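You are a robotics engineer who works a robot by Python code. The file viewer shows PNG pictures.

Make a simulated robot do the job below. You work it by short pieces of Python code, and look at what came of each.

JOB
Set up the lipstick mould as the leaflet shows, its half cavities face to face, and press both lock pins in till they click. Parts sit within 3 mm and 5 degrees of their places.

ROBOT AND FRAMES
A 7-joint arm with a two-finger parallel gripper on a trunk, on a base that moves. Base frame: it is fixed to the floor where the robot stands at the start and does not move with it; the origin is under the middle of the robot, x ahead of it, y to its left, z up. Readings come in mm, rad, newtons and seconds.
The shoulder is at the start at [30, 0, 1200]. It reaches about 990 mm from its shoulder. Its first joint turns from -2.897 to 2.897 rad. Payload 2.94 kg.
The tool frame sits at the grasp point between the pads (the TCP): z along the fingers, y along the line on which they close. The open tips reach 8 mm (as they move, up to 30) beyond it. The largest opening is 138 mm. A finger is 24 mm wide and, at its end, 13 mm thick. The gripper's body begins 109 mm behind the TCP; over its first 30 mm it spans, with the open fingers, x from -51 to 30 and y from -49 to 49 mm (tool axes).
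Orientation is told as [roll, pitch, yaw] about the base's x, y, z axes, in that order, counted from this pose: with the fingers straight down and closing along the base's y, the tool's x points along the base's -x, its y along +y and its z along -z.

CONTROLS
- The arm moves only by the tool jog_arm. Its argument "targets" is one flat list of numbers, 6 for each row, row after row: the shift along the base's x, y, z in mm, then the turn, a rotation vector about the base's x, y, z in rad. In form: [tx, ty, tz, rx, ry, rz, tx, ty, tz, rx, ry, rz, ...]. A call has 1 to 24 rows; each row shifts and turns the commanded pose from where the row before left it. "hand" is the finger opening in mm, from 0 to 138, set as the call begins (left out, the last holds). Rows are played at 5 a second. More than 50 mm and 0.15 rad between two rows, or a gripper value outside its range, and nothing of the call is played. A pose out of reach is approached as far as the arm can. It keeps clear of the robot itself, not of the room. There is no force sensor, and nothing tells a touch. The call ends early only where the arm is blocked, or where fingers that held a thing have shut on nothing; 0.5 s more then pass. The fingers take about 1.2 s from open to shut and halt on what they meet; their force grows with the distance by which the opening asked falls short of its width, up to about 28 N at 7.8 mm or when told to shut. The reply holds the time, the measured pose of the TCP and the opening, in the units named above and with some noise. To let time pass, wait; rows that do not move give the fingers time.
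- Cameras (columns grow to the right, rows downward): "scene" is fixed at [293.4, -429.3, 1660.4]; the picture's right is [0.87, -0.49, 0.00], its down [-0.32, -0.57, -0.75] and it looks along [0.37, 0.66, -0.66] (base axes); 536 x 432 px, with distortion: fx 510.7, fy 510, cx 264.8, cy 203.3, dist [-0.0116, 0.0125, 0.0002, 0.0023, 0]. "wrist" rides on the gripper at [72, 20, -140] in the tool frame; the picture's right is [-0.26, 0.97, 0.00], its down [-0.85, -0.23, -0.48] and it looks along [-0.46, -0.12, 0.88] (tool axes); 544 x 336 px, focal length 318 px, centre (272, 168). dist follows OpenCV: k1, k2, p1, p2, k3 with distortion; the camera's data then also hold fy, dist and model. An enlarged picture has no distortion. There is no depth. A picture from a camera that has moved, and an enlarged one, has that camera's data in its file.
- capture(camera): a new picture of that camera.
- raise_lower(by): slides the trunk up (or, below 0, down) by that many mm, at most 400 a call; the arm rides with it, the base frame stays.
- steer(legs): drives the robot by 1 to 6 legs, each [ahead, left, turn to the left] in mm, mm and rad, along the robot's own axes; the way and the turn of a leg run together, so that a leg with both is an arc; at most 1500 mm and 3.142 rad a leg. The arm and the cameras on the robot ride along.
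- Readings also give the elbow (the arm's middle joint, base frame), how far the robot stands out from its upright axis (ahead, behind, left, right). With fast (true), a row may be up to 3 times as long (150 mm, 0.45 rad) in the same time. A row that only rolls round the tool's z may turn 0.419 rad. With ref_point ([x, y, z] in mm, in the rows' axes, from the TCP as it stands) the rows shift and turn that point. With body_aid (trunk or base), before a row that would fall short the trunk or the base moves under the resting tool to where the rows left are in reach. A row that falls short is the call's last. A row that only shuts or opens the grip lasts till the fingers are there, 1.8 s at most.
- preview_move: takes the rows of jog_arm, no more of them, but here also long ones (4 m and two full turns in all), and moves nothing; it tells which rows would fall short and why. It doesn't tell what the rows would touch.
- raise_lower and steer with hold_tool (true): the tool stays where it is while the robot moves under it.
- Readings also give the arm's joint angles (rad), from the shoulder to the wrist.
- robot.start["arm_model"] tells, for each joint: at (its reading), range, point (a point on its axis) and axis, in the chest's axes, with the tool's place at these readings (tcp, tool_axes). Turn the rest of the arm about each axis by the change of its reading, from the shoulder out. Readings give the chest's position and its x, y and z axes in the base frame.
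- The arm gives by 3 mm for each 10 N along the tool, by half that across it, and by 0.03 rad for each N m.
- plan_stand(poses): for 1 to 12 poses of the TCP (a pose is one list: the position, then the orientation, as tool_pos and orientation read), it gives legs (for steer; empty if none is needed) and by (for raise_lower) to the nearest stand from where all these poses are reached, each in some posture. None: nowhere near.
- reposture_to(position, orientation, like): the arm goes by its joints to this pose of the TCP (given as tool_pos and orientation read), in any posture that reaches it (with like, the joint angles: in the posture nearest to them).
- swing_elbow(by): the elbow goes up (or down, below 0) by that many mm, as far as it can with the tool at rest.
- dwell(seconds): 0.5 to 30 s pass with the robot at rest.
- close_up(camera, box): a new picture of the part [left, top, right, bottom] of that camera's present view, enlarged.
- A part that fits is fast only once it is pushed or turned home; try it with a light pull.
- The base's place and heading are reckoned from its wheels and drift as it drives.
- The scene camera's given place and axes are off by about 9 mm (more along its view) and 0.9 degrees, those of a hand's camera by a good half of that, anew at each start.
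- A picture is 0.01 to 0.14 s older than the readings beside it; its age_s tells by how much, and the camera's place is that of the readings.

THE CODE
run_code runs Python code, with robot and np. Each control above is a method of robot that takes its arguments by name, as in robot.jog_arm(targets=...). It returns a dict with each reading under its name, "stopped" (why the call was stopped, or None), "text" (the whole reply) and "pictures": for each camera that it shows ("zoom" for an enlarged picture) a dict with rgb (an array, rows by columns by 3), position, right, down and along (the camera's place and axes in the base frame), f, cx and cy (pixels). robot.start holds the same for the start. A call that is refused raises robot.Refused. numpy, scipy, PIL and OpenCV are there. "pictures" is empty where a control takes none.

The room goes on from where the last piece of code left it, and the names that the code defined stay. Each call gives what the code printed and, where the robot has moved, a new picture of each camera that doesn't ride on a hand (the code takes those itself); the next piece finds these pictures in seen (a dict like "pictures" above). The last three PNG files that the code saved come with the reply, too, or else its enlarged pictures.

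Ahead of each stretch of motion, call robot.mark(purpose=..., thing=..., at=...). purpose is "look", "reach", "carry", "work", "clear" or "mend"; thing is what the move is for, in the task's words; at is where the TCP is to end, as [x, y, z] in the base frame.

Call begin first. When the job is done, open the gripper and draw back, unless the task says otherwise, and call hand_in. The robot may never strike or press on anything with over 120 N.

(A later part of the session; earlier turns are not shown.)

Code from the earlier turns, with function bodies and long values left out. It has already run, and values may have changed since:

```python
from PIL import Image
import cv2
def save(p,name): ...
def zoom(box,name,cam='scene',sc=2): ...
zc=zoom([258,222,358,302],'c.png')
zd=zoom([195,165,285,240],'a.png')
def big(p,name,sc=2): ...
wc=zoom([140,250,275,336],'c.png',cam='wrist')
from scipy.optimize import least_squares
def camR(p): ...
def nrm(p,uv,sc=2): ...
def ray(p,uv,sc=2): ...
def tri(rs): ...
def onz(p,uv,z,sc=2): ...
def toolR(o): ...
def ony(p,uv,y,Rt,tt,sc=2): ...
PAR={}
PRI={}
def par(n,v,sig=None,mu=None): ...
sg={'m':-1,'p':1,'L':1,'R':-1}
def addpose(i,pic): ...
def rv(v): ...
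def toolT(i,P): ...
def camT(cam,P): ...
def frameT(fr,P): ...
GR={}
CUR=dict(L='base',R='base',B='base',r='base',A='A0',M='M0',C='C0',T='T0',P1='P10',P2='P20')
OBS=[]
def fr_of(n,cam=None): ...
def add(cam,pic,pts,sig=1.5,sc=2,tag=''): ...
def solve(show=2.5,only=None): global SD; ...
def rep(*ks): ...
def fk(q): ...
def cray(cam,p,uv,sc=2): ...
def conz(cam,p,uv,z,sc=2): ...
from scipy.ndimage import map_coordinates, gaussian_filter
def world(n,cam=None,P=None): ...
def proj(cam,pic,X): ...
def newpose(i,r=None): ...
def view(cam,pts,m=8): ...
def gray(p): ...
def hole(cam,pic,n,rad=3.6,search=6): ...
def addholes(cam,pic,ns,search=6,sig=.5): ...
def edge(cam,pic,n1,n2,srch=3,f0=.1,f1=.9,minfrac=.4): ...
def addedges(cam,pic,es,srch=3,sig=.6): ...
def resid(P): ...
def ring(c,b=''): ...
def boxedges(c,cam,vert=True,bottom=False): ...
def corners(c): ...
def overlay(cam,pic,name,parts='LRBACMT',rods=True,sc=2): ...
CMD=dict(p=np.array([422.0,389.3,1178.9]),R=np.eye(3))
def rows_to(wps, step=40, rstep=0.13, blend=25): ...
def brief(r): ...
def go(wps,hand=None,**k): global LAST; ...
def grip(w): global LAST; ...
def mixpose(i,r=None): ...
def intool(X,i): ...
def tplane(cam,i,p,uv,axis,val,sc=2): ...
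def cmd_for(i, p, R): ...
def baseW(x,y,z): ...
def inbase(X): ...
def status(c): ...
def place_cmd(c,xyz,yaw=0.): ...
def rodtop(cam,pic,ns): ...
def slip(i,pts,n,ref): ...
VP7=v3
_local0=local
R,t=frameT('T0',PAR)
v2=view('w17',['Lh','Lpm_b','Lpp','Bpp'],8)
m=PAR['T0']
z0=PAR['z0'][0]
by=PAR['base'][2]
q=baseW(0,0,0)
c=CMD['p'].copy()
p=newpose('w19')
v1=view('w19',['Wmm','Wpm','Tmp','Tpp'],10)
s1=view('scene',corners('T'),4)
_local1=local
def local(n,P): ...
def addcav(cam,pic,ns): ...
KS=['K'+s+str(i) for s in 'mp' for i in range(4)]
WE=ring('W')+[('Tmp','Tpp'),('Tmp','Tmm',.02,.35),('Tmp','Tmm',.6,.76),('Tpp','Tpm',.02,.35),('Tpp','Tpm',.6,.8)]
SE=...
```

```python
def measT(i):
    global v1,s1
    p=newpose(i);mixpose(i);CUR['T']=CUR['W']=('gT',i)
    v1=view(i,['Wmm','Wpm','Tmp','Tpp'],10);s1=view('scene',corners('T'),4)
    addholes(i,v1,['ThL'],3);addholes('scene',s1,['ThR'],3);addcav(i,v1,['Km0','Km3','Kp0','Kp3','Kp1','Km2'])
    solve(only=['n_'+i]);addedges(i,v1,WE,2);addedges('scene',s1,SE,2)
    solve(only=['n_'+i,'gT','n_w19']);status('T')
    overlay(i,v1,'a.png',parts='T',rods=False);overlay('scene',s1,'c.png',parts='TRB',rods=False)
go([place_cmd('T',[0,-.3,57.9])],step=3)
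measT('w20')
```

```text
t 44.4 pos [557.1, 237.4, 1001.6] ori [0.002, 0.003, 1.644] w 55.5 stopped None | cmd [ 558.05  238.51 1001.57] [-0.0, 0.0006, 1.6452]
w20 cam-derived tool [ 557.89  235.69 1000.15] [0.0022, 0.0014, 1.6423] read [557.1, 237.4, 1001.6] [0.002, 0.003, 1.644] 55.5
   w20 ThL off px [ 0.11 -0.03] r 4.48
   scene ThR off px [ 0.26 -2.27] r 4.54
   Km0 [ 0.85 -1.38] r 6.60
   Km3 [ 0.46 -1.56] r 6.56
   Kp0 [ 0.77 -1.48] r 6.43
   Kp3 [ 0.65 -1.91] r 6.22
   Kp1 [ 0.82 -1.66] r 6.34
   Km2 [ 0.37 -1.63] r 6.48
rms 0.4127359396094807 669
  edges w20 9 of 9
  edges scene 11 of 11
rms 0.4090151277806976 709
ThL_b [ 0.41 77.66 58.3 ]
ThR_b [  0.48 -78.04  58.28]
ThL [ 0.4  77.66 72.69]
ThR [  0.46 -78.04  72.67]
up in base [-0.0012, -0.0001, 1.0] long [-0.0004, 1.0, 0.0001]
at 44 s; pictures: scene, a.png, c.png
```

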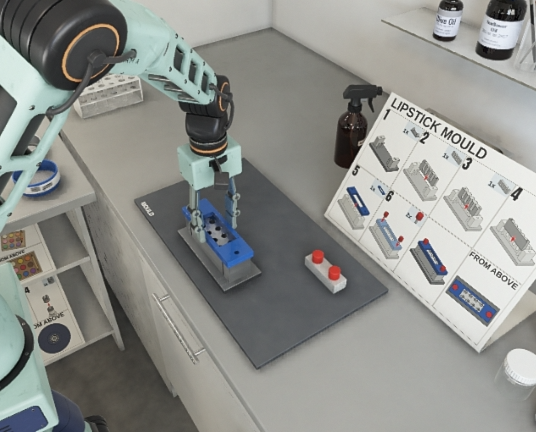

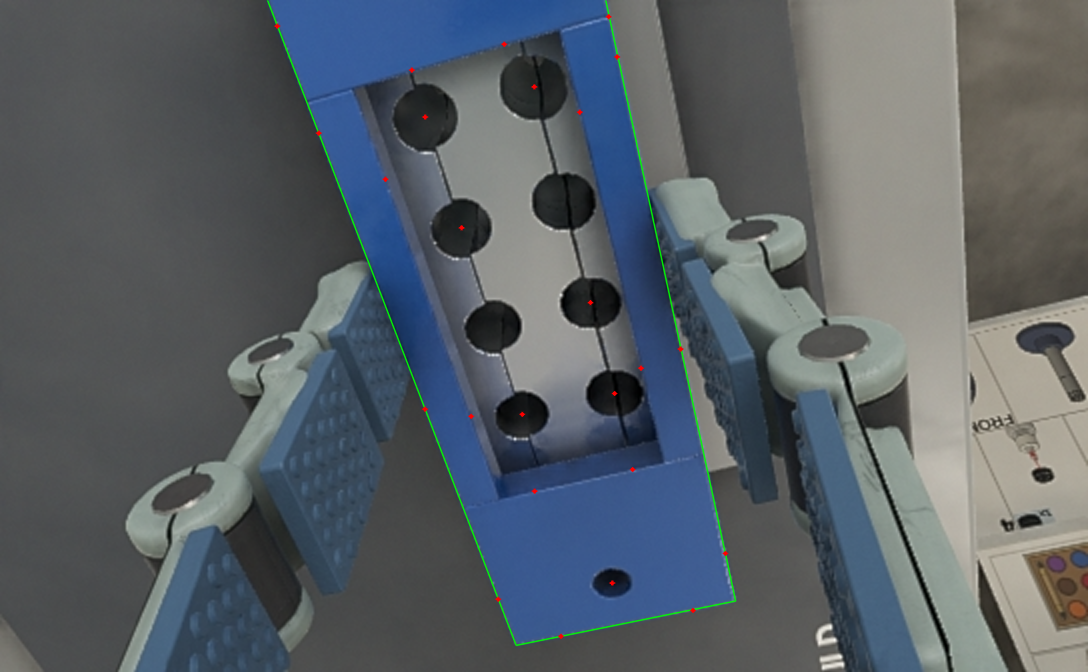

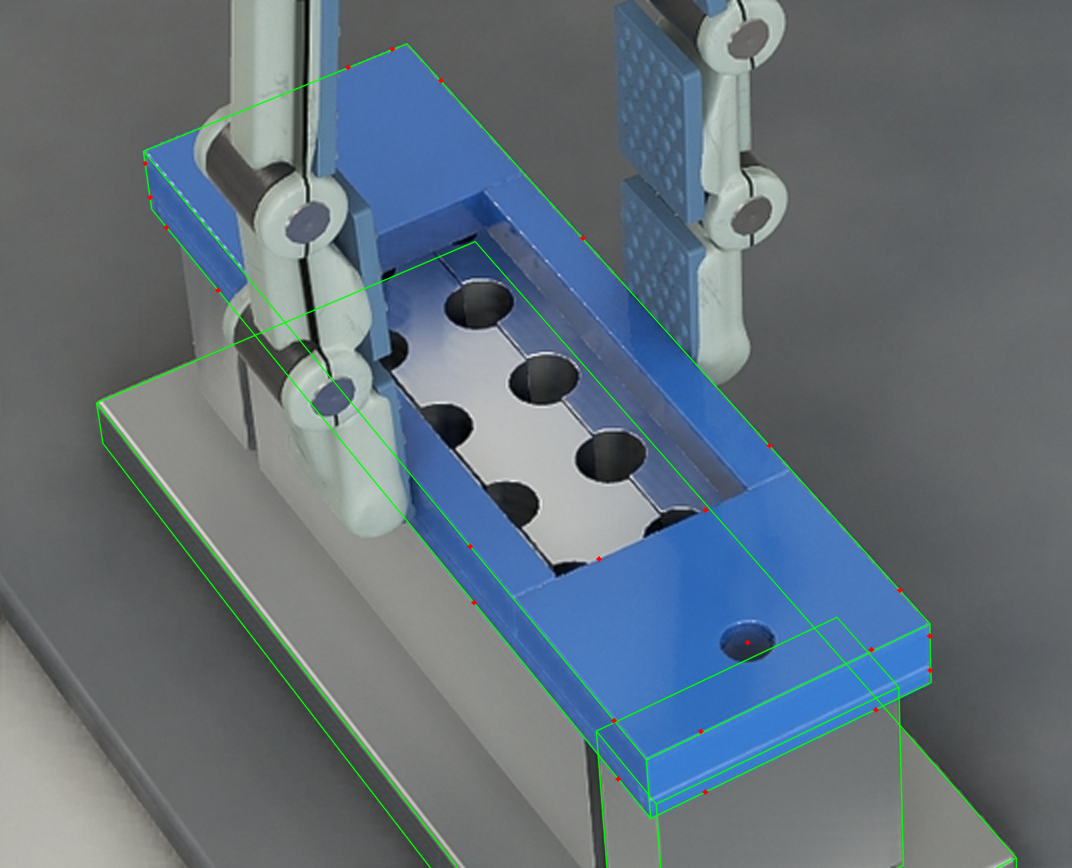

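```python
go([place_cmd('T',[0.05,0,52.0])],step=3.5)
measT('w21')
```

```text
t 45.3 pos [557.4, 237.3, 1001.5] ori [0.001, 0.003, 1.644] w 55.5 stopped None | cmd [557.68 238.68 995.28] [0.0012, 0.0008, 1.6448]
w21 cam-derived tool [ 557.63  238.1  1000.52] [0.0011, -0.0006, 1.6436] read [557.4, 237.3, 1001.5] [0.001, 0.003, 1.644] 55.5
   w21 ThL off px [0.17 0.  ] r 4.50
   scene ThR off px [1.56 0.43] r 4.53
   Km0 [ 1.96 -1.08] r 6.79
   Km3 [ 1.67 -0.01] r 6.60
   Kp0 [ 1.6  -0.05] r 6.45
   Kp3 [1.36 0.21] r 6.30
   Kp1 [ 1.34 -0.16] r 6.41
   Km2 [ 1.74 -0.25] r 6.54
rms 0.4096290670889437 717
  edges w21 9 of 9
  edges scene 11 of 11
rms 0.407070954210348 757
ThL_b [ 0.8  78.5  57.36]
ThR_b [  0.93 -77.2   57.21]
ThL [ 0.77 78.48 71.76]
ThR [  0.91 -77.22  71.61]
up in base [-0.0018, -0.001, 1.0] long [-0.0009, 1.0, 0.001]
at 45 s; pictures: scene, a.png, c.png
```

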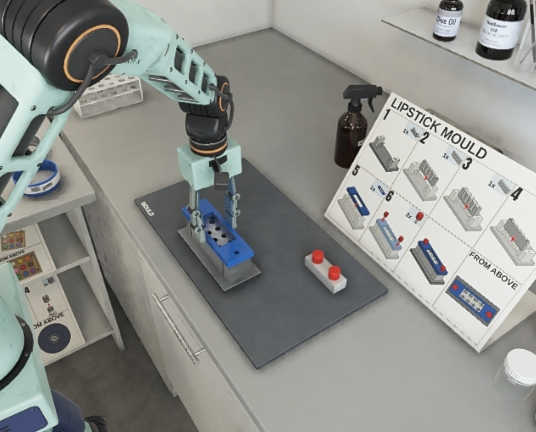

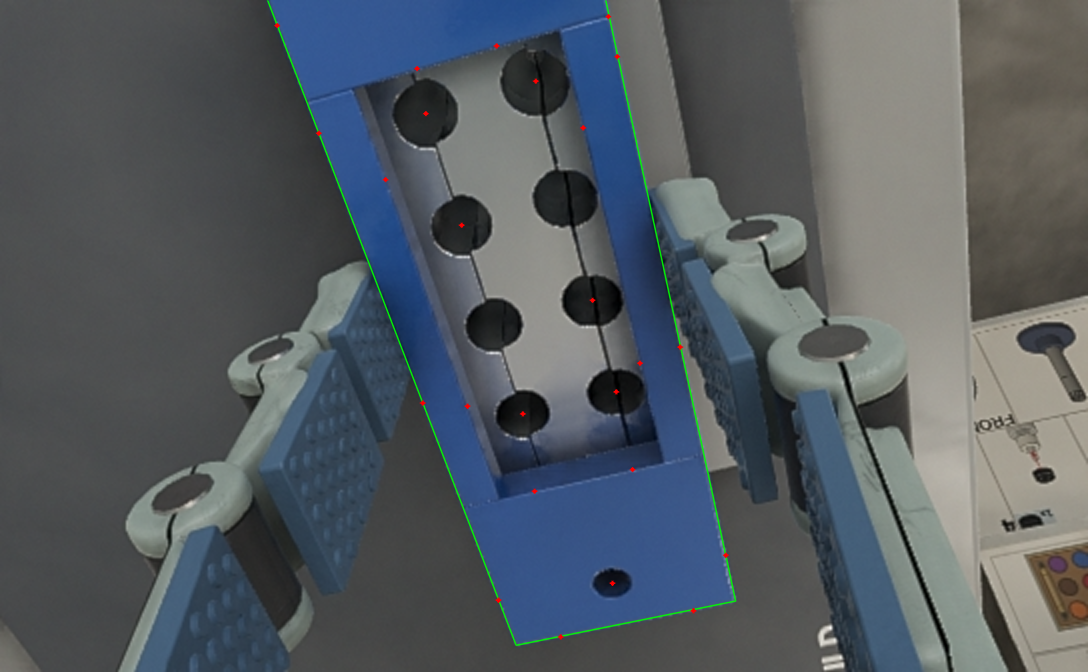

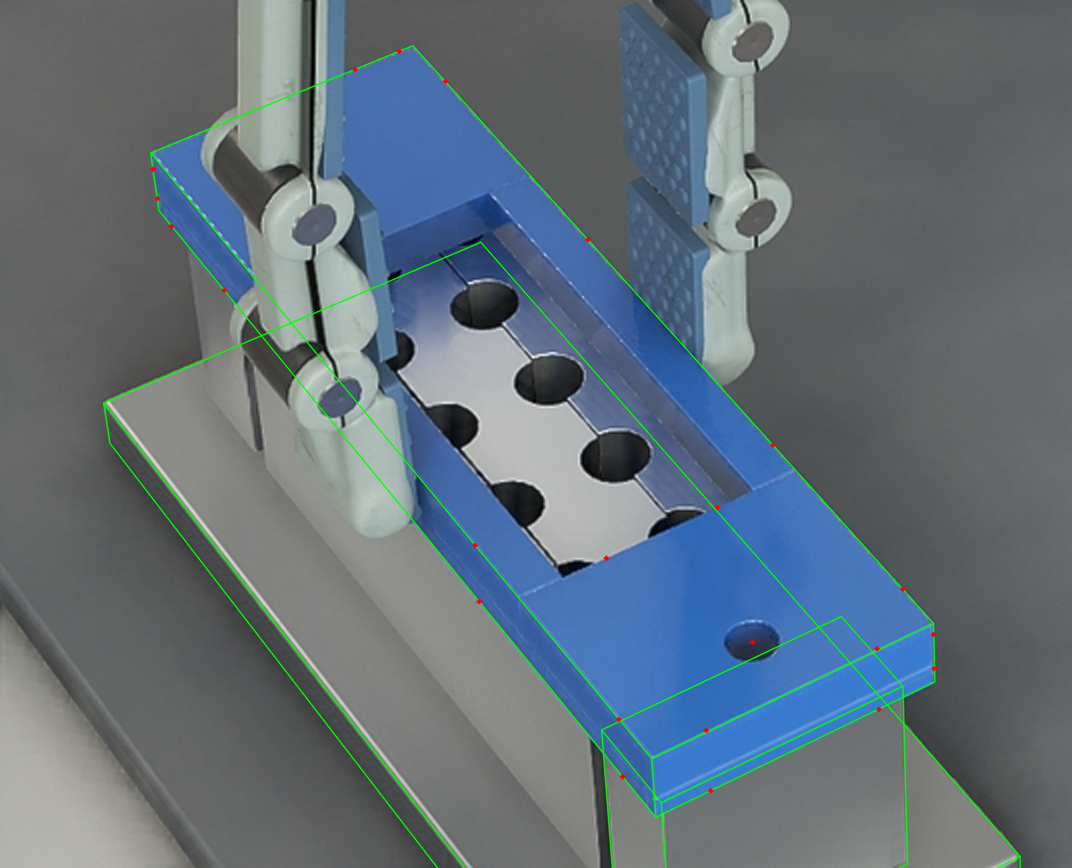

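```python
Rb=frameT('base',PAR)[0];c=CMD['p'].copy()
robot.mark(purpose='work',thing='blue top frame of the mould',at=[557,237,996])
go([(c+[0,0,3.4],CMD['R']),(c+Rb@[-1.0,-.8,3.4],CMD['R'])],step=3,blend=.3)
measT('w22')
```

```text
t 46.3 pos [556.3, 238.1, 998.5] ori [0.002, 0.003, 1.644] w 55.5 stopped None | cmd [556.74 237.81 998.68] [0.0012, 0.0008, 1.6448]
w22 cam-derived tool [557.4  237.09 997.71] [0.0008, 0.0024, 1.6436] read [556.3, 238.1, 998.5] [0.002, 0.003, 1.644] 55.5
   w22 ThL off px [ 0.17 -0.19] r 4.50
   scene ThR off px [-0.54 -0.97] r 4.53
   Km0 [-0.13  0.19] r 6.54
   Km3 [-0.05 -0.47] r 6.54
   Kp0 [ 0.09 -0.53] r 6.34
   Kp3 [ 0.3  -0.73] r 6.12
   Kp1 [ 0.08 -0.35] r 6.38
   Km2 [-0.22 -0.53] r 6.48
rms 0.40693624653389004 765
  edges w22 9 of 9
  edges scene 11 of 11
rms 0.4053890643005944 805
ThL_b [-0.56 78.42 55.2 ]
ThR_b [ -0.44 -77.28  55.38]
ThL [-0.59 78.43 69.6 ]
ThR [ -0.46 -77.27  69.78]
up in base [-0.0017, 0.0012, 1.0] long [-0.0008, 1.0, -0.0012]
at 46 s; pictures: scene, a.png, c.png
```

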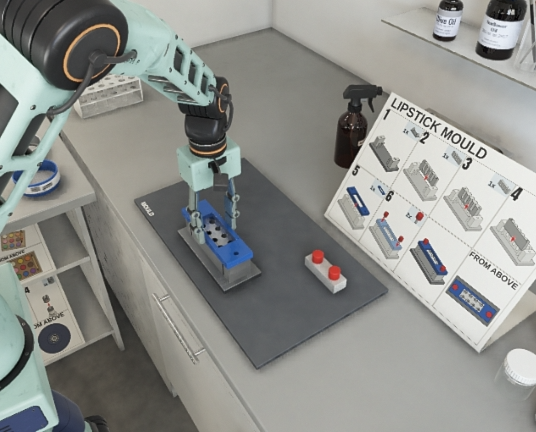

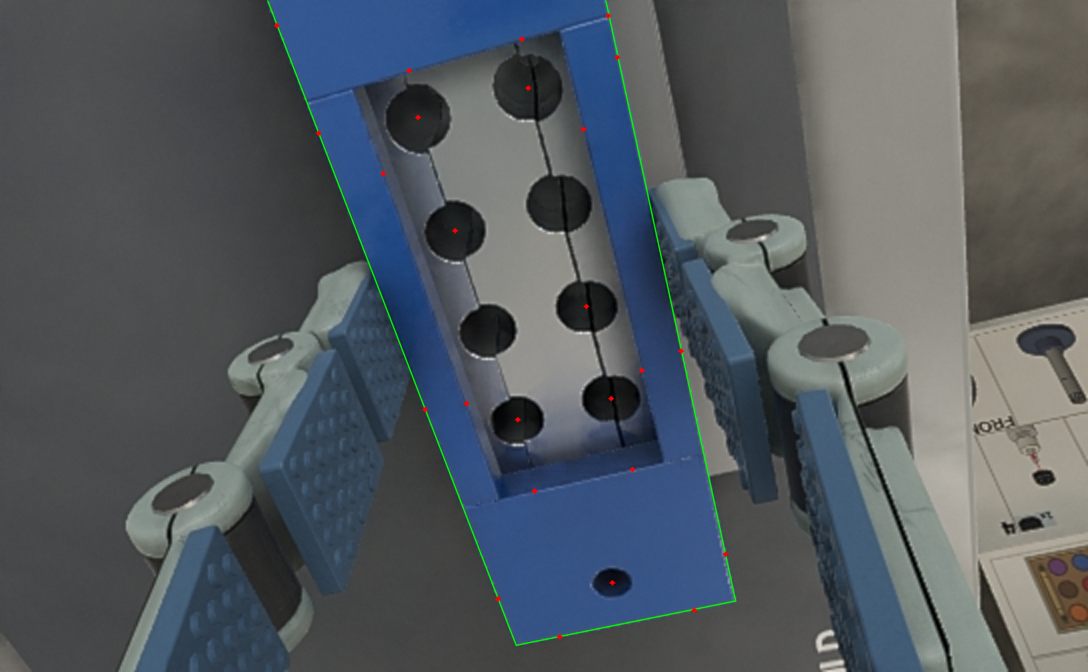

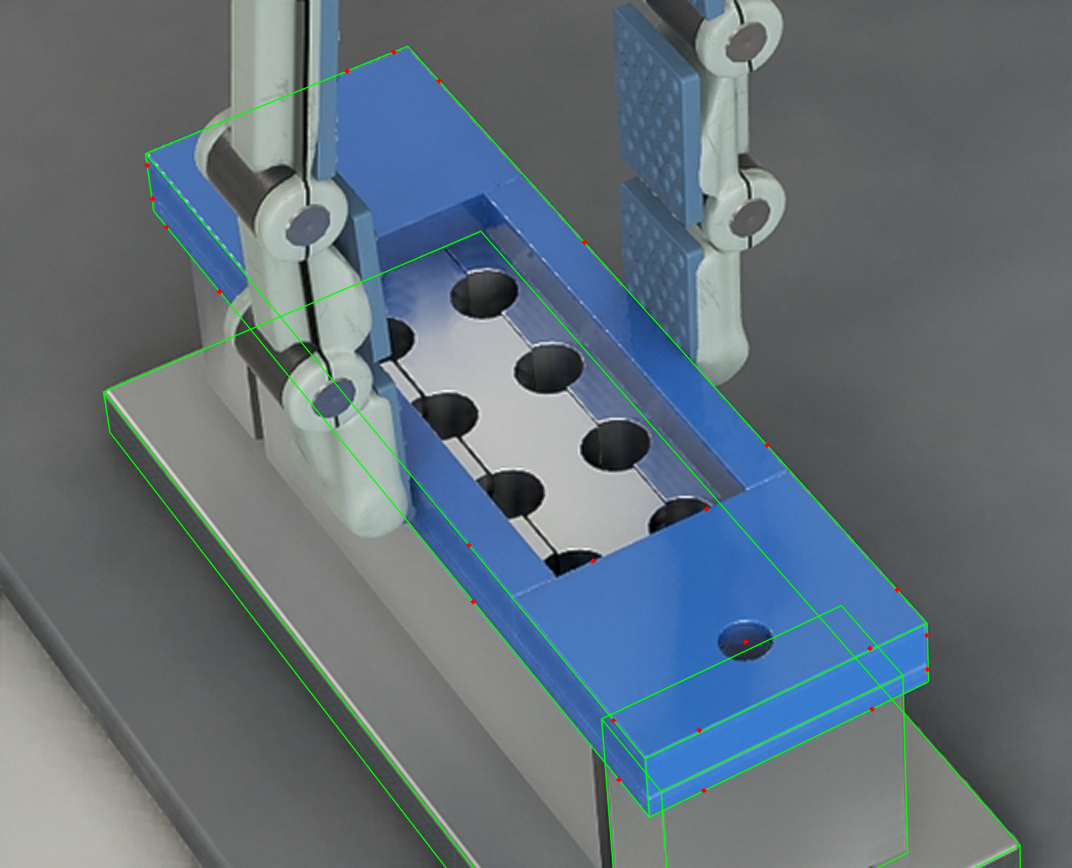

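```python
c=CMD['p'].copy()
go([(c+Rb@[.35,-.55,-3.1],CMD['R'])],step=2.8)
measT('w23')
```

```text
t 47.0 pos [556.7, 237.3, 996.1] ori [0.0, 0.0, 1.642] w 55.5 stopped None | cmd [557.13 237.28 995.58] [0.0012, 0.0008, 1.6448]
w23 cam-derived tool [555.83 237.54 996.01] [0.0007, -0.0003, 1.6416] read [556.7, 237.3, 996.1] [0.0, 0.0, 1.642] 55.5
   w23 ThL off px [ 0.17 -0.13] r 4.51
   scene ThR off px [1.83 0.66] r 4.50
   Km0 [1.36 0.94] r 6.45
   Km3 [0.98 1.08] r 6.52
   Kp0 [1.62 0.19] r 6.31
   Kp3 [1.51 0.7 ] r 6.11
   Kp1 [1.64 0.28] r 6.26
   Km2 [1.27 0.93] r 6.55
rms 0.40579895788038567 813
  edges w23 9 of 9
  edges scene 11 of 11
rms 0.405243210973435 853
ThL_b [-0.56 77.97 52.59]
ThR_b [ -0.61 -77.73  52.41]
ThL [-0.59 77.95 66.98]
ThR [ -0.65 -77.75  66.81]
up in base [-0.0023, -0.0011, 1.0] long [0.0004, 1.0, 0.0011]
at 47 s; pictures: scene, a.png, c.png
```

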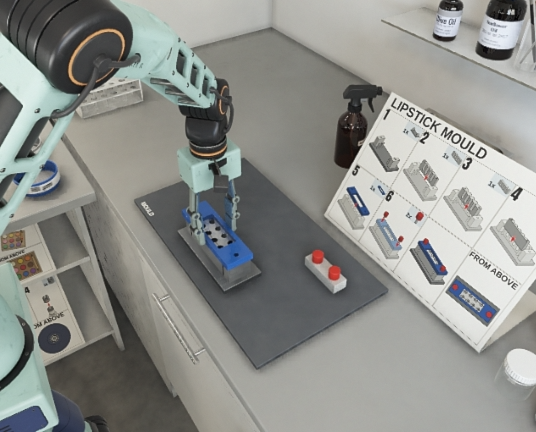

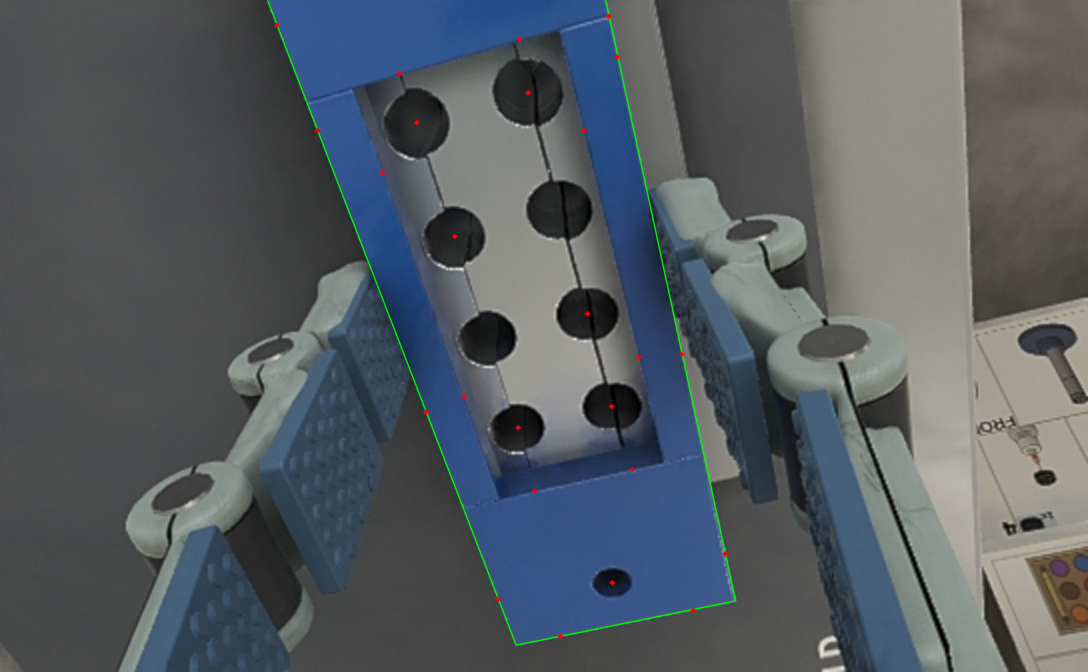

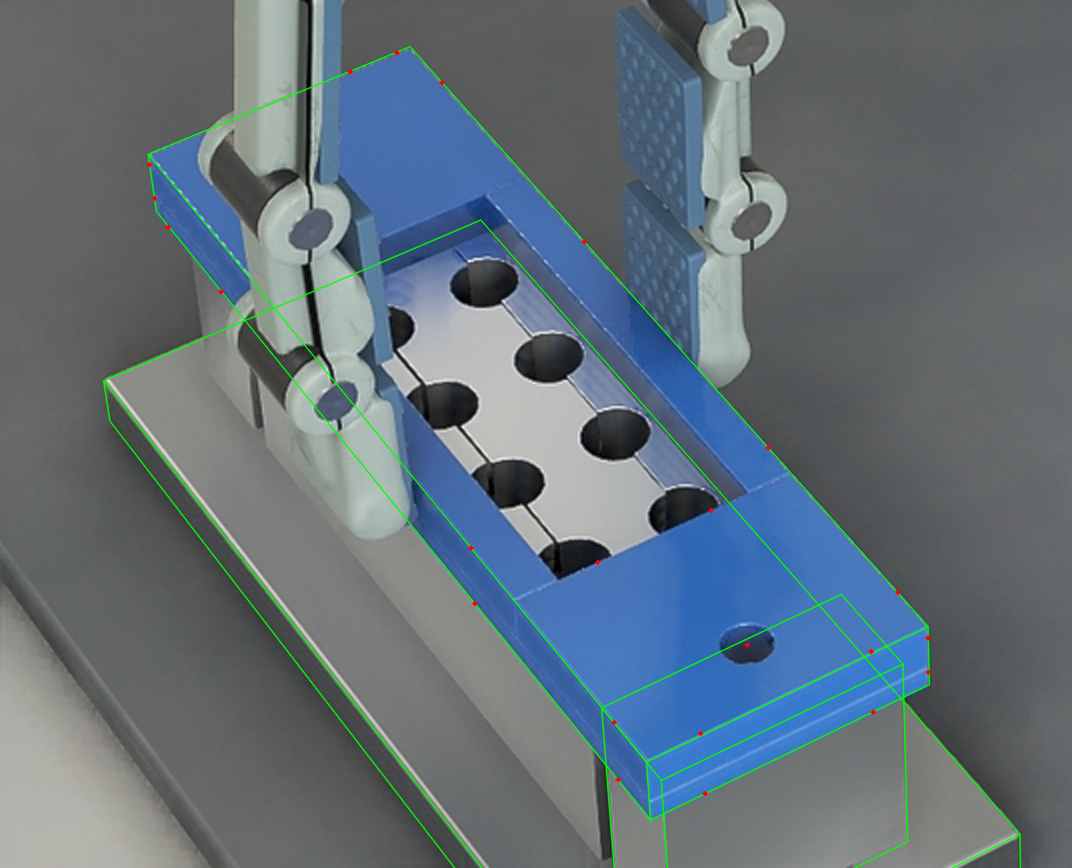

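```python
c=CMD['p'].copy()
go([(c+Rb@[.55,-.05,-.25],CMD['R'])],step=2.8)
measT('w24')
```

```text
t 47.3 pos [556.6, 237.2, 996.1] ori [0.0, 0.0, 1.642] w 55.5 stopped None | cmd [557.69 237.27 995.33] [0.0012, 0.0008, 1.6448]
w24 cam-derived tool [555.84 237.57 996.03] [0.0006, -0.0005, 1.6416] read [556.6, 237.2, 996.1] [0.0, 0.0, 1.642] 55.5
   w24 ThL off px [ 0.16 -0.13] r 4.50
   scene ThR off px [1.63 0.64] r 4.53
   Km0 [1.35 0.72] r 6.47
   Km3 [1.03 0.9 ] r 6.51
   Kp0 [1.65 0.09] r 6.32
   Kp3 [1.66 0.43] r 6.04
   Kp1 [1.74 0.13] r 6.23
   Km2 [1.26 0.69] r 6.54
rms 0.4058368350866799 861
  edges w24 9 of 9
  edges scene 11 of 11
rms 0.4051842845001302 901
ThL_b [-0.58 78.02 52.55]
ThR_b [ -0.64 -77.68  52.36]
ThL [-0.61 78.   66.95]
ThR [ -0.67 -77.7   66.75]
up in base [-0.0021, -0.0012, 1.0] long [0.0004, 1.0, 0.0012]
at 47 s; pictures: scene, a.png, c.png
```

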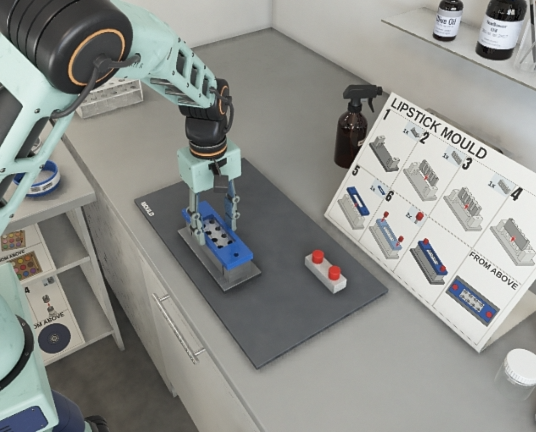

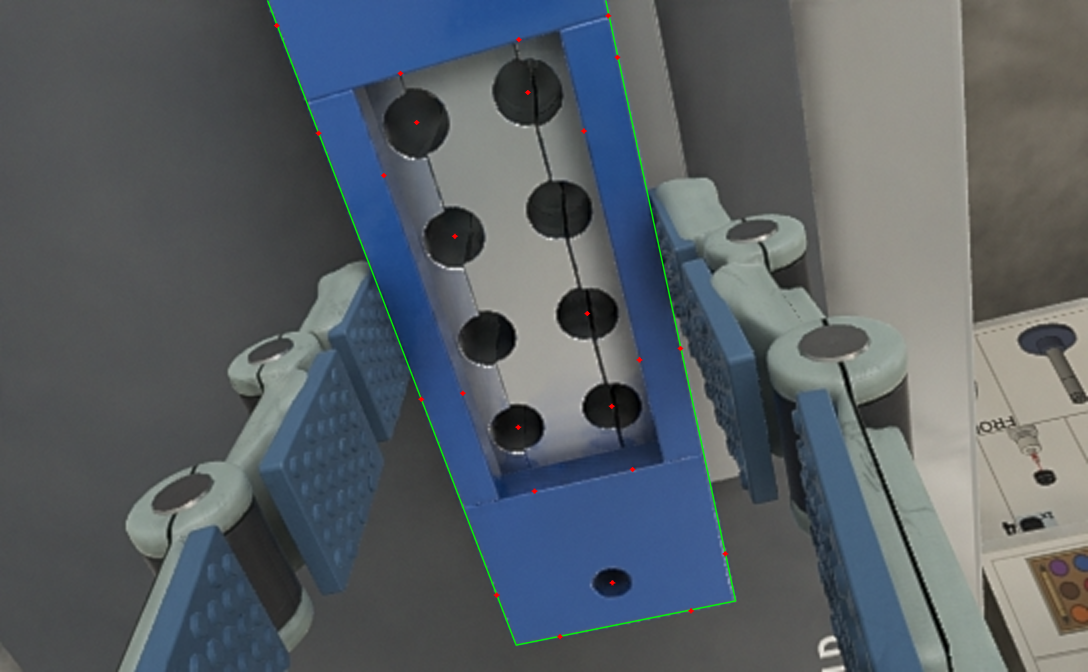

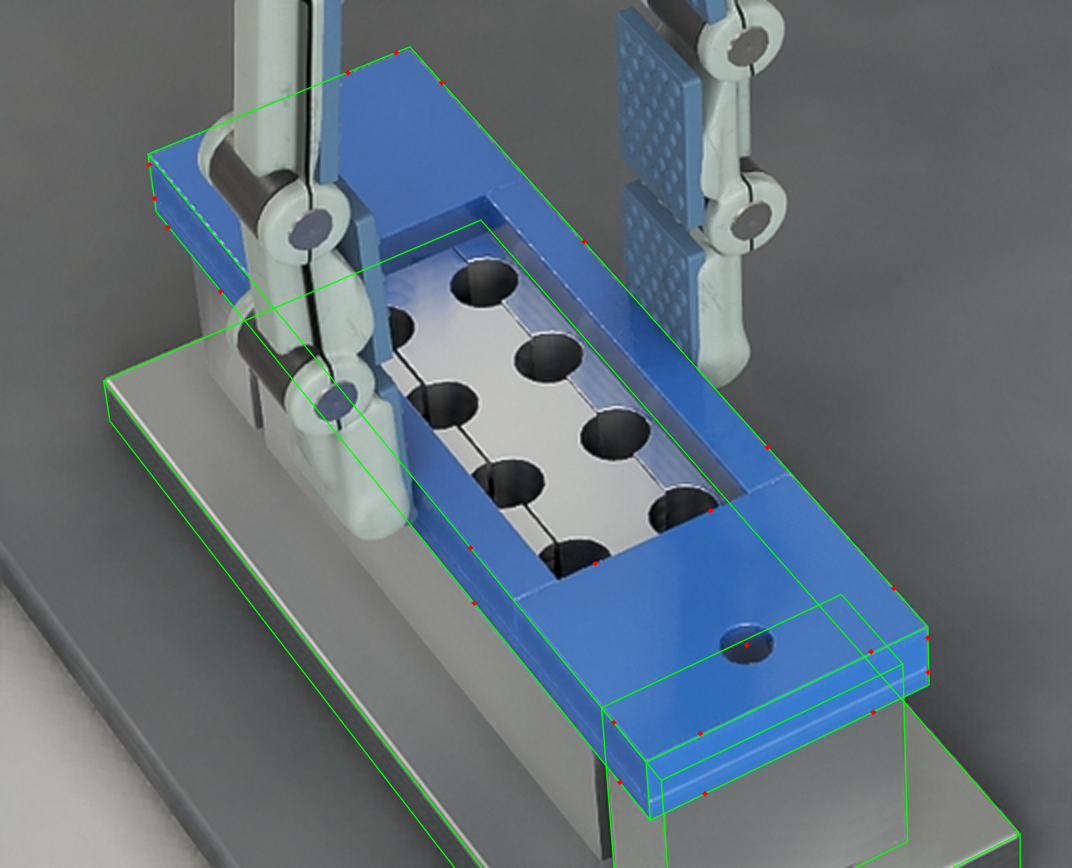

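```python
rep('P10','P20','pinH')
m=PAR['P10'];z0=PAR['z0'][0];c=CMD['p'].copy();by=PAR['base'][2];ptop=z0+PAR['pinH'][0]
R,t=frameT(CUR['T'],PAR);par('T1',[*t,0,0,by],[1,1,.4,.003,.003,.01]);CUR['T']=CUR['W']='T1'
robot.mark(purpose='clear',thing='blue top frame of the mould',at=[c[0],c[1],1030])
grip(70)
go([([c[0]+2,c[1]-2,1020],CMD['R'])],step=25)
robot.mark(purpose='reach',thing='first lock pin',at=[m[0],m[1],ptop+17.5])
go([([c[0]+40,c[1]-35,1030],CMD['R']),([m[0],m[1],1024],by+np.pi/2),([m[0],m[1],ptop+42],by+np.pi/2)],hand=42,step=38,blend=25)
p=newpose('w25');mixpose('w25')
v1=view('w25',['P1','P2',[m[0],m[1]+15,ptop]],24);s2=view('scene',['P1','P2',[m[0],m[1]-70,z0]],8)
overlay('w25',v1,'a.png',parts='');s1=view('scene',corners('T')+corners('B'),3);overlay('scene',s1,'b.png',parts='TB',rods=False);overlay('w25',p,'c.png',parts='TB')
```

```text
P10 [712.0857 108.4335  -0.    ] +- [0.]
P20 [715.745   58.4018  -0.    ] +- [0.]
pinH [38.6709] +- [0.]
t 47.9 pos [556.7, 237.3, 996.1] ori [-0.002, 0.0, 1.642] w 69.9 stopped None | cmd [557.69 237.27 995.33] [0.0012, 0.0008, 1.6448]
t 48.8 pos [558.8, 235.2, 1019.8] ori [-0.002, 0.0, 1.642] w 69.9 stopped None | cmd [ 559.69  235.27 1020.  ] [0.0012, 0.0008, 1.6448]
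t 50.8 pos [708.6, 108.7, 990.8] ori [0.0, 0.0, 1.642] w 42.2 stopped None | cmd [712.09 108.43 989.96] [0.0, 0.0, 1.6447]
w25 cam-derived tool [708.51 107.09 989.9 ] [0.0022, -0.0006, 1.643] read [708.6, 108.7, 990.8] [0.0, 0.0, 1.642] 42.2
at 51 s; pictures: scene, a.png, b.png, c.png
```

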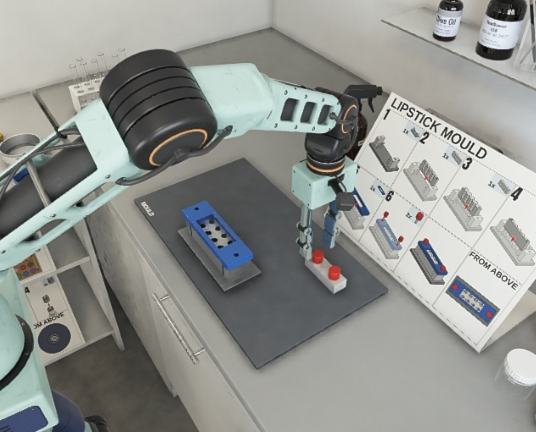

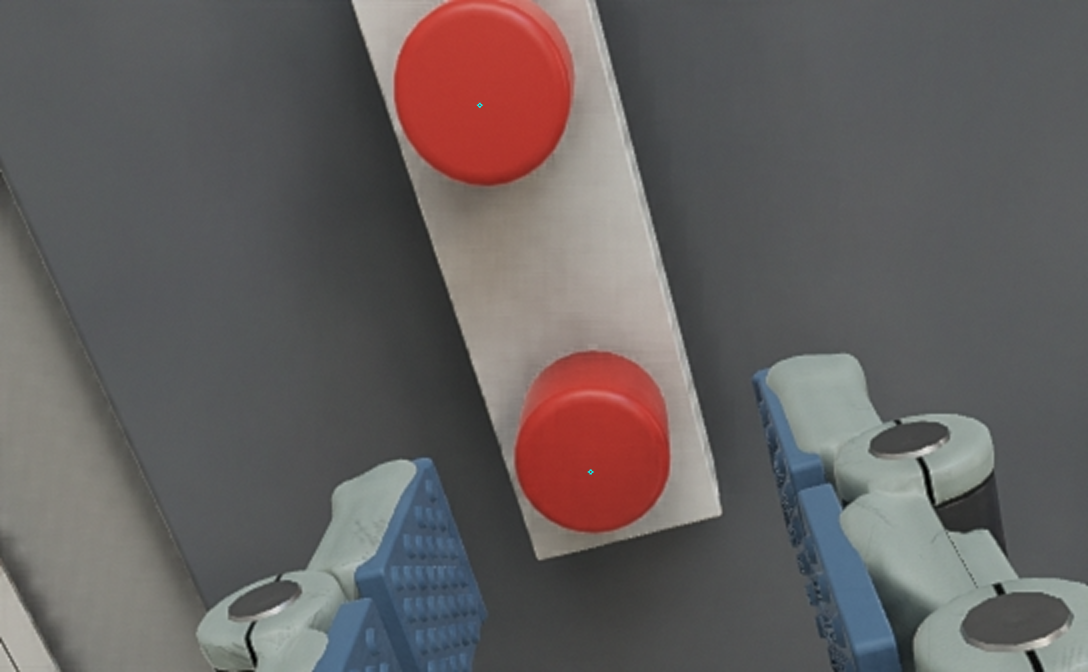

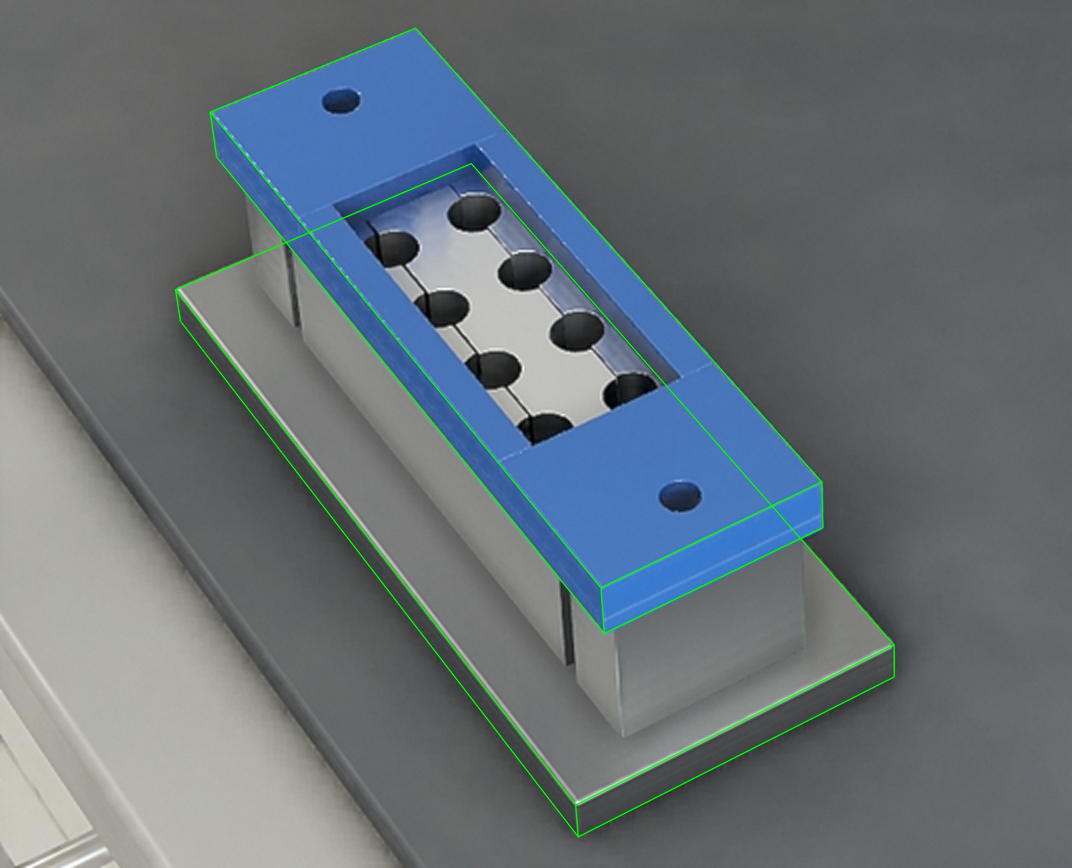

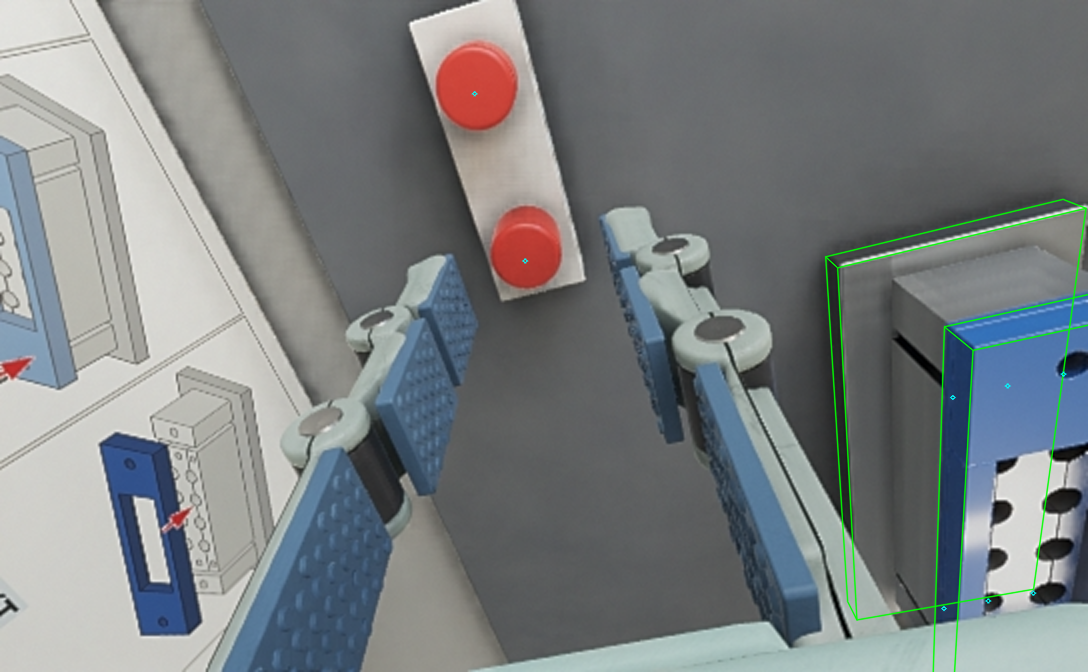

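```python
CYL=[]
par('hr',11,2);par('hh',18,3);par('he',1.5,1);par('sr',4,1);par('sl',20,8)
# pin frame: origin at the centre of the head's underside, z up
def cyl_res(P):
    out=[];cache={}
    for o in CYL:
        key=(o['cam'],o['fr'])
        if key not in cache:
            R,t=frameT(o['fr'],P);Rc,tc=camT(o['cam'],P);cache[key]=(Rc.T@R[:,2],Rc.T@(t-tc))
        a,c=cache[key];N=o['N'];na=N@a
        if o['k']=='h': r,h,e=P['hr'][0],P['hh'][0]/2,P['he'][0];cz=h
        else: r,h,e=P['sr'][0],P['sl'][0]/2,0.;cz=-h
        out.append((N@(c+a*cz)+(h-e)*np.abs(na)+(r-e)*np.sqrt(1-na**2)+e)/c[2]*o['w'])
    return np.concatenate(out) if out else np.zeros(0)
def solve(show=2.5,only=None):
    global SD
    ks=list(PAR) if only is None else only
    ix=np.cumsum([0]+[len(PAR[k]) for k in ks])
    def un(x):
        P=dict(PAR);P.update({k:x[ix[i]:ix[i+1]] for i,k in enumerate(ks)});return P
    def f(x):
        P=un(x);c=cyl_res(P);c=np.sign(c)*np.sqrt(2*np.log1p(c*c/2))
        return np.concatenate([resid(P).ravel(),c]+[(P[k]-PRI[k][0])/PRI[k][1] for k in ks if k in PRI])
    s=least_squares(f,np.concatenate([PAR[k] for k in ks]),loss='soft_l1',f_scale=2,x_scale='jac',max_nfev=25,ftol=1e-5)
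    PAR.update({k:v.copy() for k,v in un(s.x).items()})
    sd=np.sqrt(np.diag(np.linalg.pinv(s.jac.T@s.jac)));SD={k:sd[ix[i]:ix[i+1]] for i,k in enumerate(ks)}
    r=resid(PAR);c=cyl_res(PAR);print('rms %.2f'%np.sqrt((r**2).mean()),len(r),'cyl med',np.median(np.abs(c)) if len(c) else 0,(np.abs(c)>2).sum(),len(c))
    for o,e in zip(OBS,r):
        if np.abs(e).max()>show: print('  out',o['cam'],o['tag'],o['n'],e)
def sil(cam,pic,fr,k='h',n=40):
    R,t=frameT(fr,PAR);th=np.linspace(0,2*np.pi,120,endpoint=False)
    r,h,e=PAR['hr'][0],PAR['hh'][0],PAR['he'][0]
    prof=[(r-e+e*np.cos(a),z+s*e*np.sin(a)) for a in np.linspace(0,np.pi/2,6) for z,s in((e,-1),(h-e,1))] if k=='h' else [(PAR['sr'][0],0),(PAR['sr'][0],-PAR['sl'][0])]
    X=np.vstack([np.c_[q*np.cos(th),q*np.sin(th),z+0*th] for q,z in prof])@R.T+t
    uv=proj(cam,pic,X);from scipy.spatial import ConvexHull
    H=uv[ConvexHull(uv).vertices];H=np.vstack([H,H[:1]]);d=np.diff(H,axis=0);L=np.linalg.norm(d,axis=1);s=np.r_[0,np.cumsum(L)]
    ss=np.linspace(0,s[-1],n,endpoint=False);i=np.searchsorted(s,ss,side='right')-1
    return H[i]+d[i]*((ss-s[i])/L[i])[:,None],np.c_[d[i,1],-d[i,0]]/L[i][:,None]
def planes(pic,Q,Nn):
    m=(Q-[pic['cx'],pic['cy']])/pic['f'];N=np.c_[Nn,-(Nn*m).sum(1)];return N/np.linalg.norm(N,axis=1)[:,None]
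def addhead(cam,pic,fr,srch=8,sig=.9):
    CYL[:]=[o for o in CYL if not(o['pic'] is pic and o['fr']==fr and o['k']=='h')]
    im=np.asarray(pic['rgb'],float);red=im[...,0]-im[...,1];H,W=red.shape
    Q,Nn=sil(cam,pic,fr);d=np.arange(-srch-2,srch+2.01,.1);qs=[];ns=[]
    for q,n in zip(Q,Nn):
        pts=q+d[:,None]*n
        if pts.min()<1 or pts[:,0].max()>W-1 or pts[:,1].max()>H-1: continue
        v=map_coordinates(red,[pts[:,1]-.5,pts[:,0]-.5],order=1)
        if v[:8].mean()<55 or v[-8:].mean()>35: continue
        k=np.nonzero(v>45)[0].max();a=v[max(0,k-28):max(3,k-16)].mean();b=v[min(len(v)-3,k+14):k+26].mean()
        k=np.nonzero(v>(a+b)/2)[0].max();qs.append(pts[k]+.05*n);ns.append(n)
    print('  head',cam,fr,len(qs))
    if qs: CYL.append(dict(cam=cam,fr=fr,k='h',pic=pic,N=planes(pic,np.array(qs),np.array(ns)),w=pic['f']/sig,Q=np.array(qs)))
def pinover(cam,pic,frs,name,shaft=False,extra=()):
    im=cv2.resize(np.asarray(pic['rgb']).astype('uint8'),None,fx=2,fy=2,interpolation=cv2.INTER_CUBIC)
    F=lambda q:np.round((q*2-.5)*16).astype(np.int32)
    for fr in frs:
        for k in 'hs' if shaft else 'h': cv2.polylines(im,[F(sil(cam,pic,fr,k,80)[0])],True,(0,255,0),1,cv2.LINE_AA,4)
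    for o in CYL:
        if o['pic'] is pic:
            for q in o['Q']: cv2.circle(im,tuple(int(v) for v in F(q)),24,(255,255,0),-1,cv2.LINE_AA,4)
    for n in extra:
        th=np.linspace(0,2*np.pi,40);cv2.polylines(im,[F(proj(cam,pic,world(n)+4.5*np.c_[np.cos(th),np.sin(th),0*th]))],True,(0,255,255),1,cv2.LINE_AA,4)
    Image.fromarray(im).save(name)
addholes('scene',s1,['ThL','ThR'],2);addedges('scene',s1,boxedges('T','scene',True,True)+ring('W'),2)
v2=view('w25',['ThR','Tpm_b','Kp0','Kp2','Bpm'],6);addholes('w25',v2,['ThR'],3);addcav('w25',v2,['Km1','Km2','Km3'])
for k,o in (('Q1','P10'),('Q2','P20')): par(k,[*PAR[o][:2],z0+20.7,0,0,0],[5,5,2,.003,.003,.01])
solve(only=['T1','n_w25'])
for srch in (9,3):
    for cam,pic in (('scene',zc),('scene',s2),('w25',v1),('w7',VP7),('w0',wc)):
        for k in ('Q1','Q2'): addhead(cam,pic,k,srch)
    solve(only=['T1','n_w25','Q1','Q2','hr','hh','he'])
rep('Q1','Q2','hr','hh','he','n_w25');status('T');print(toolT('w25',PAR)[1])
pinover('w25',v1,['Q1','Q2'],'a.png');pinover('scene',s2,['Q1','Q2'],'b.png')
```

```text
scene ThL off px [0.28 0.41] r 4.50
   scene ThR off px [0.21 0.36] r 4.56
  edges scene 13 of 13
   w25 ThR off px [ 1.67 -3.52] r 4.56
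   Km1 [ 2.43 -2.27] r 6.47
   Km2 [ 2.12 -2.02] r 6.43
  no Km3
rms 0.40 932 cyl med 0 0 0
  head scene Q1 40
  head scene Q2 40
  head scene Q1 40
  head scene Q2 40
  head w25 Q1 40
  head w25 Q2 31
  head w7 Q1 40
  head w7 Q2 20
  head w0 Q1 22
  head w0 Q2 25
rms 0.40 932 cyl med 0.14048135925899383 16 338
  head scene Q1 36
  head scene Q2 40
  head scene Q1 40
  head scene Q2 40
  head w25 Q1 40
  head w25 Q2 32
  head w7 Q1 34
  head w7 Q2 15
  head w0 Q1 24
  head w0 Q2 26
rms 0.40 932 cyl med 0.13077856087945783 3 327
Q1 [711.9829 108.0327 930.3819   0.0001   0.       0.    ] +- [0.0636 0.065  0.3419 0.0028 0.0027 0.01  ]
Q2 [715.6685  58.2737 930.4001  -0.0005  -0.0001   0.    ] +- [0.0652 0.0656 0.3499 0.0028 0.0027 0.01  ]
hr [10.858] +- [0.0308]
hh [18.3] +- [0.6184]
he [1.1978] +- [0.4878]
n_w25 [ 0.439   1.0147 -0.0437  0.     -0.0002 -0.    ] +- [0.0696 0.0746 0.1592 0.0008 0.0007 0.0005]
ThL_b [-0.41 78.05 52.19]
ThR_b [ -0.51 -77.65  52.26]
ThL [-0.41 78.06 66.58]
ThR [ -0.52 -77.64  66.65]
up in base [-0.0006, 0.0004, 1.0] long [0.0007, 1.0, -0.0004]
[708.99 108.91 990.31]
at 51 s; pictures: a.png, b.png
```

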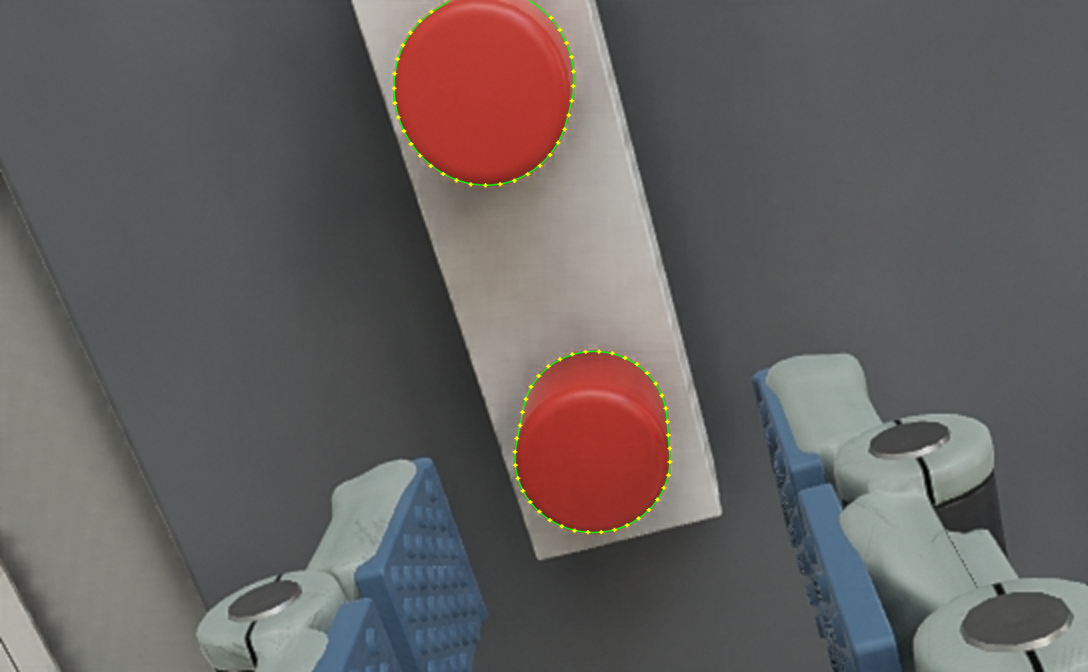

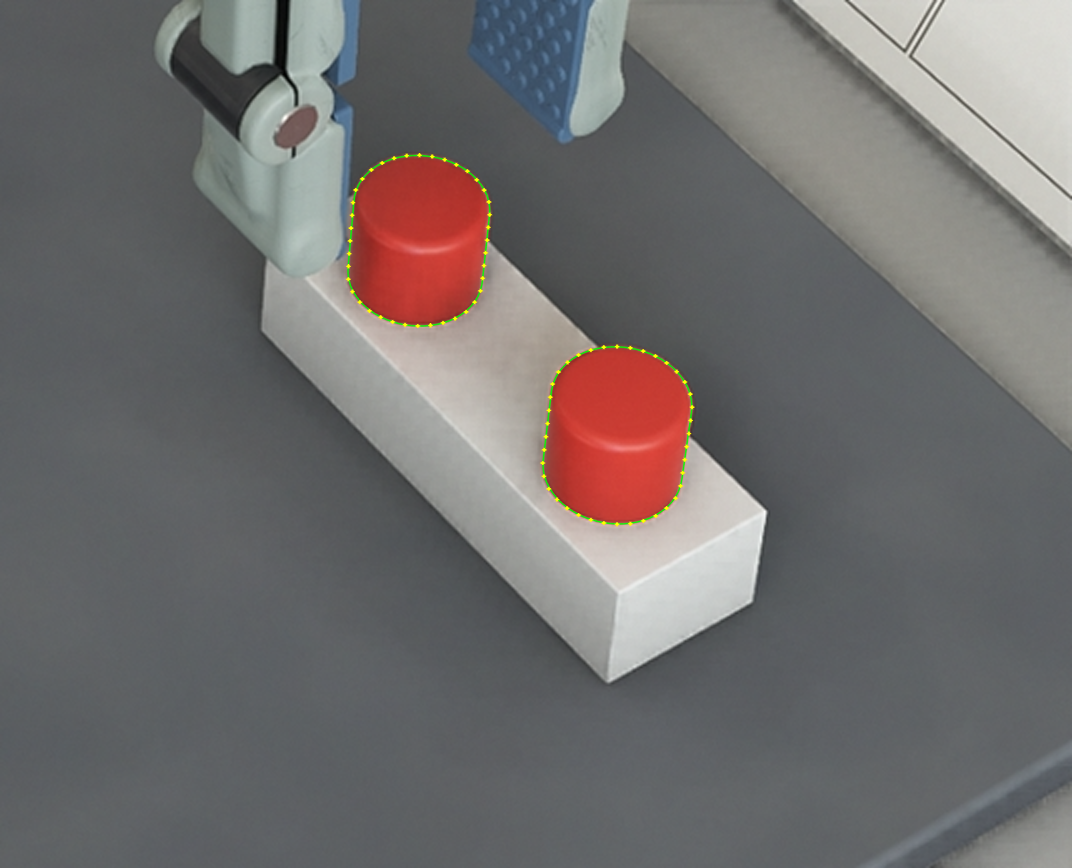

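```python
q=PAR['Q1'];tz=q[2]+4.5+30.5
robot.mark(purpose='reach',thing='first lock pin',at=[q[0],q[1],tz])
go([cmd_for('w25',[q[0],q[1],tz],by+np.pi/2)],step=15)
p=newpose('w26');mixpose('w26');v1=view('w26',['P1','P2',[q[0],q[1]+15,ptop]],24)
for srch in (8,3):
    for k in ('Q1','Q2'): addhead('w26',v1,k,srch)
    solve(only=['n_w26'])
e=toolT('w26',PAR)[1]-[q[0],q[1],tz];print('err',e)
if abs(e[0])<1.3 and abs(e[1])<2 and abs(e[2])<2: grip(0)
big(view('w26',['P1',[q[0],q[1]+15,ptop]],50),'a.png');pinover('scene',view('scene',['P1','P2',[m[0],m[1]-70,z0]],8),['Q1','Q2'],'b.png')
```

```text
t 51.8 pos [713.7, 107.8, 965.5] ori [-0.002, 0.0, 1.642] w 42.2 stopped None | cmd [715.08 107.56 965.04] [-0.0009, 0.0003, 1.6469]
w26 cam-derived tool [713.43 107.02 964.41] [-0.0002, -0.0001, 1.642] read [713.7, 107.8, 965.5] [-0.002, 0.0, 1.642] 42.2
  head w26 Q1 40
  head w26 Q2 30
rms 0.40 932 cyl med 0.13507755698599996 3 397
  head w26 Q1 40
  head w26 Q2 32
rms 0.40 932 cyl med 0.13077856087945783 3 399
err [ 2.01 -1.04 -0.07]
at 52 s; pictures: scene, a.png, b.png
```

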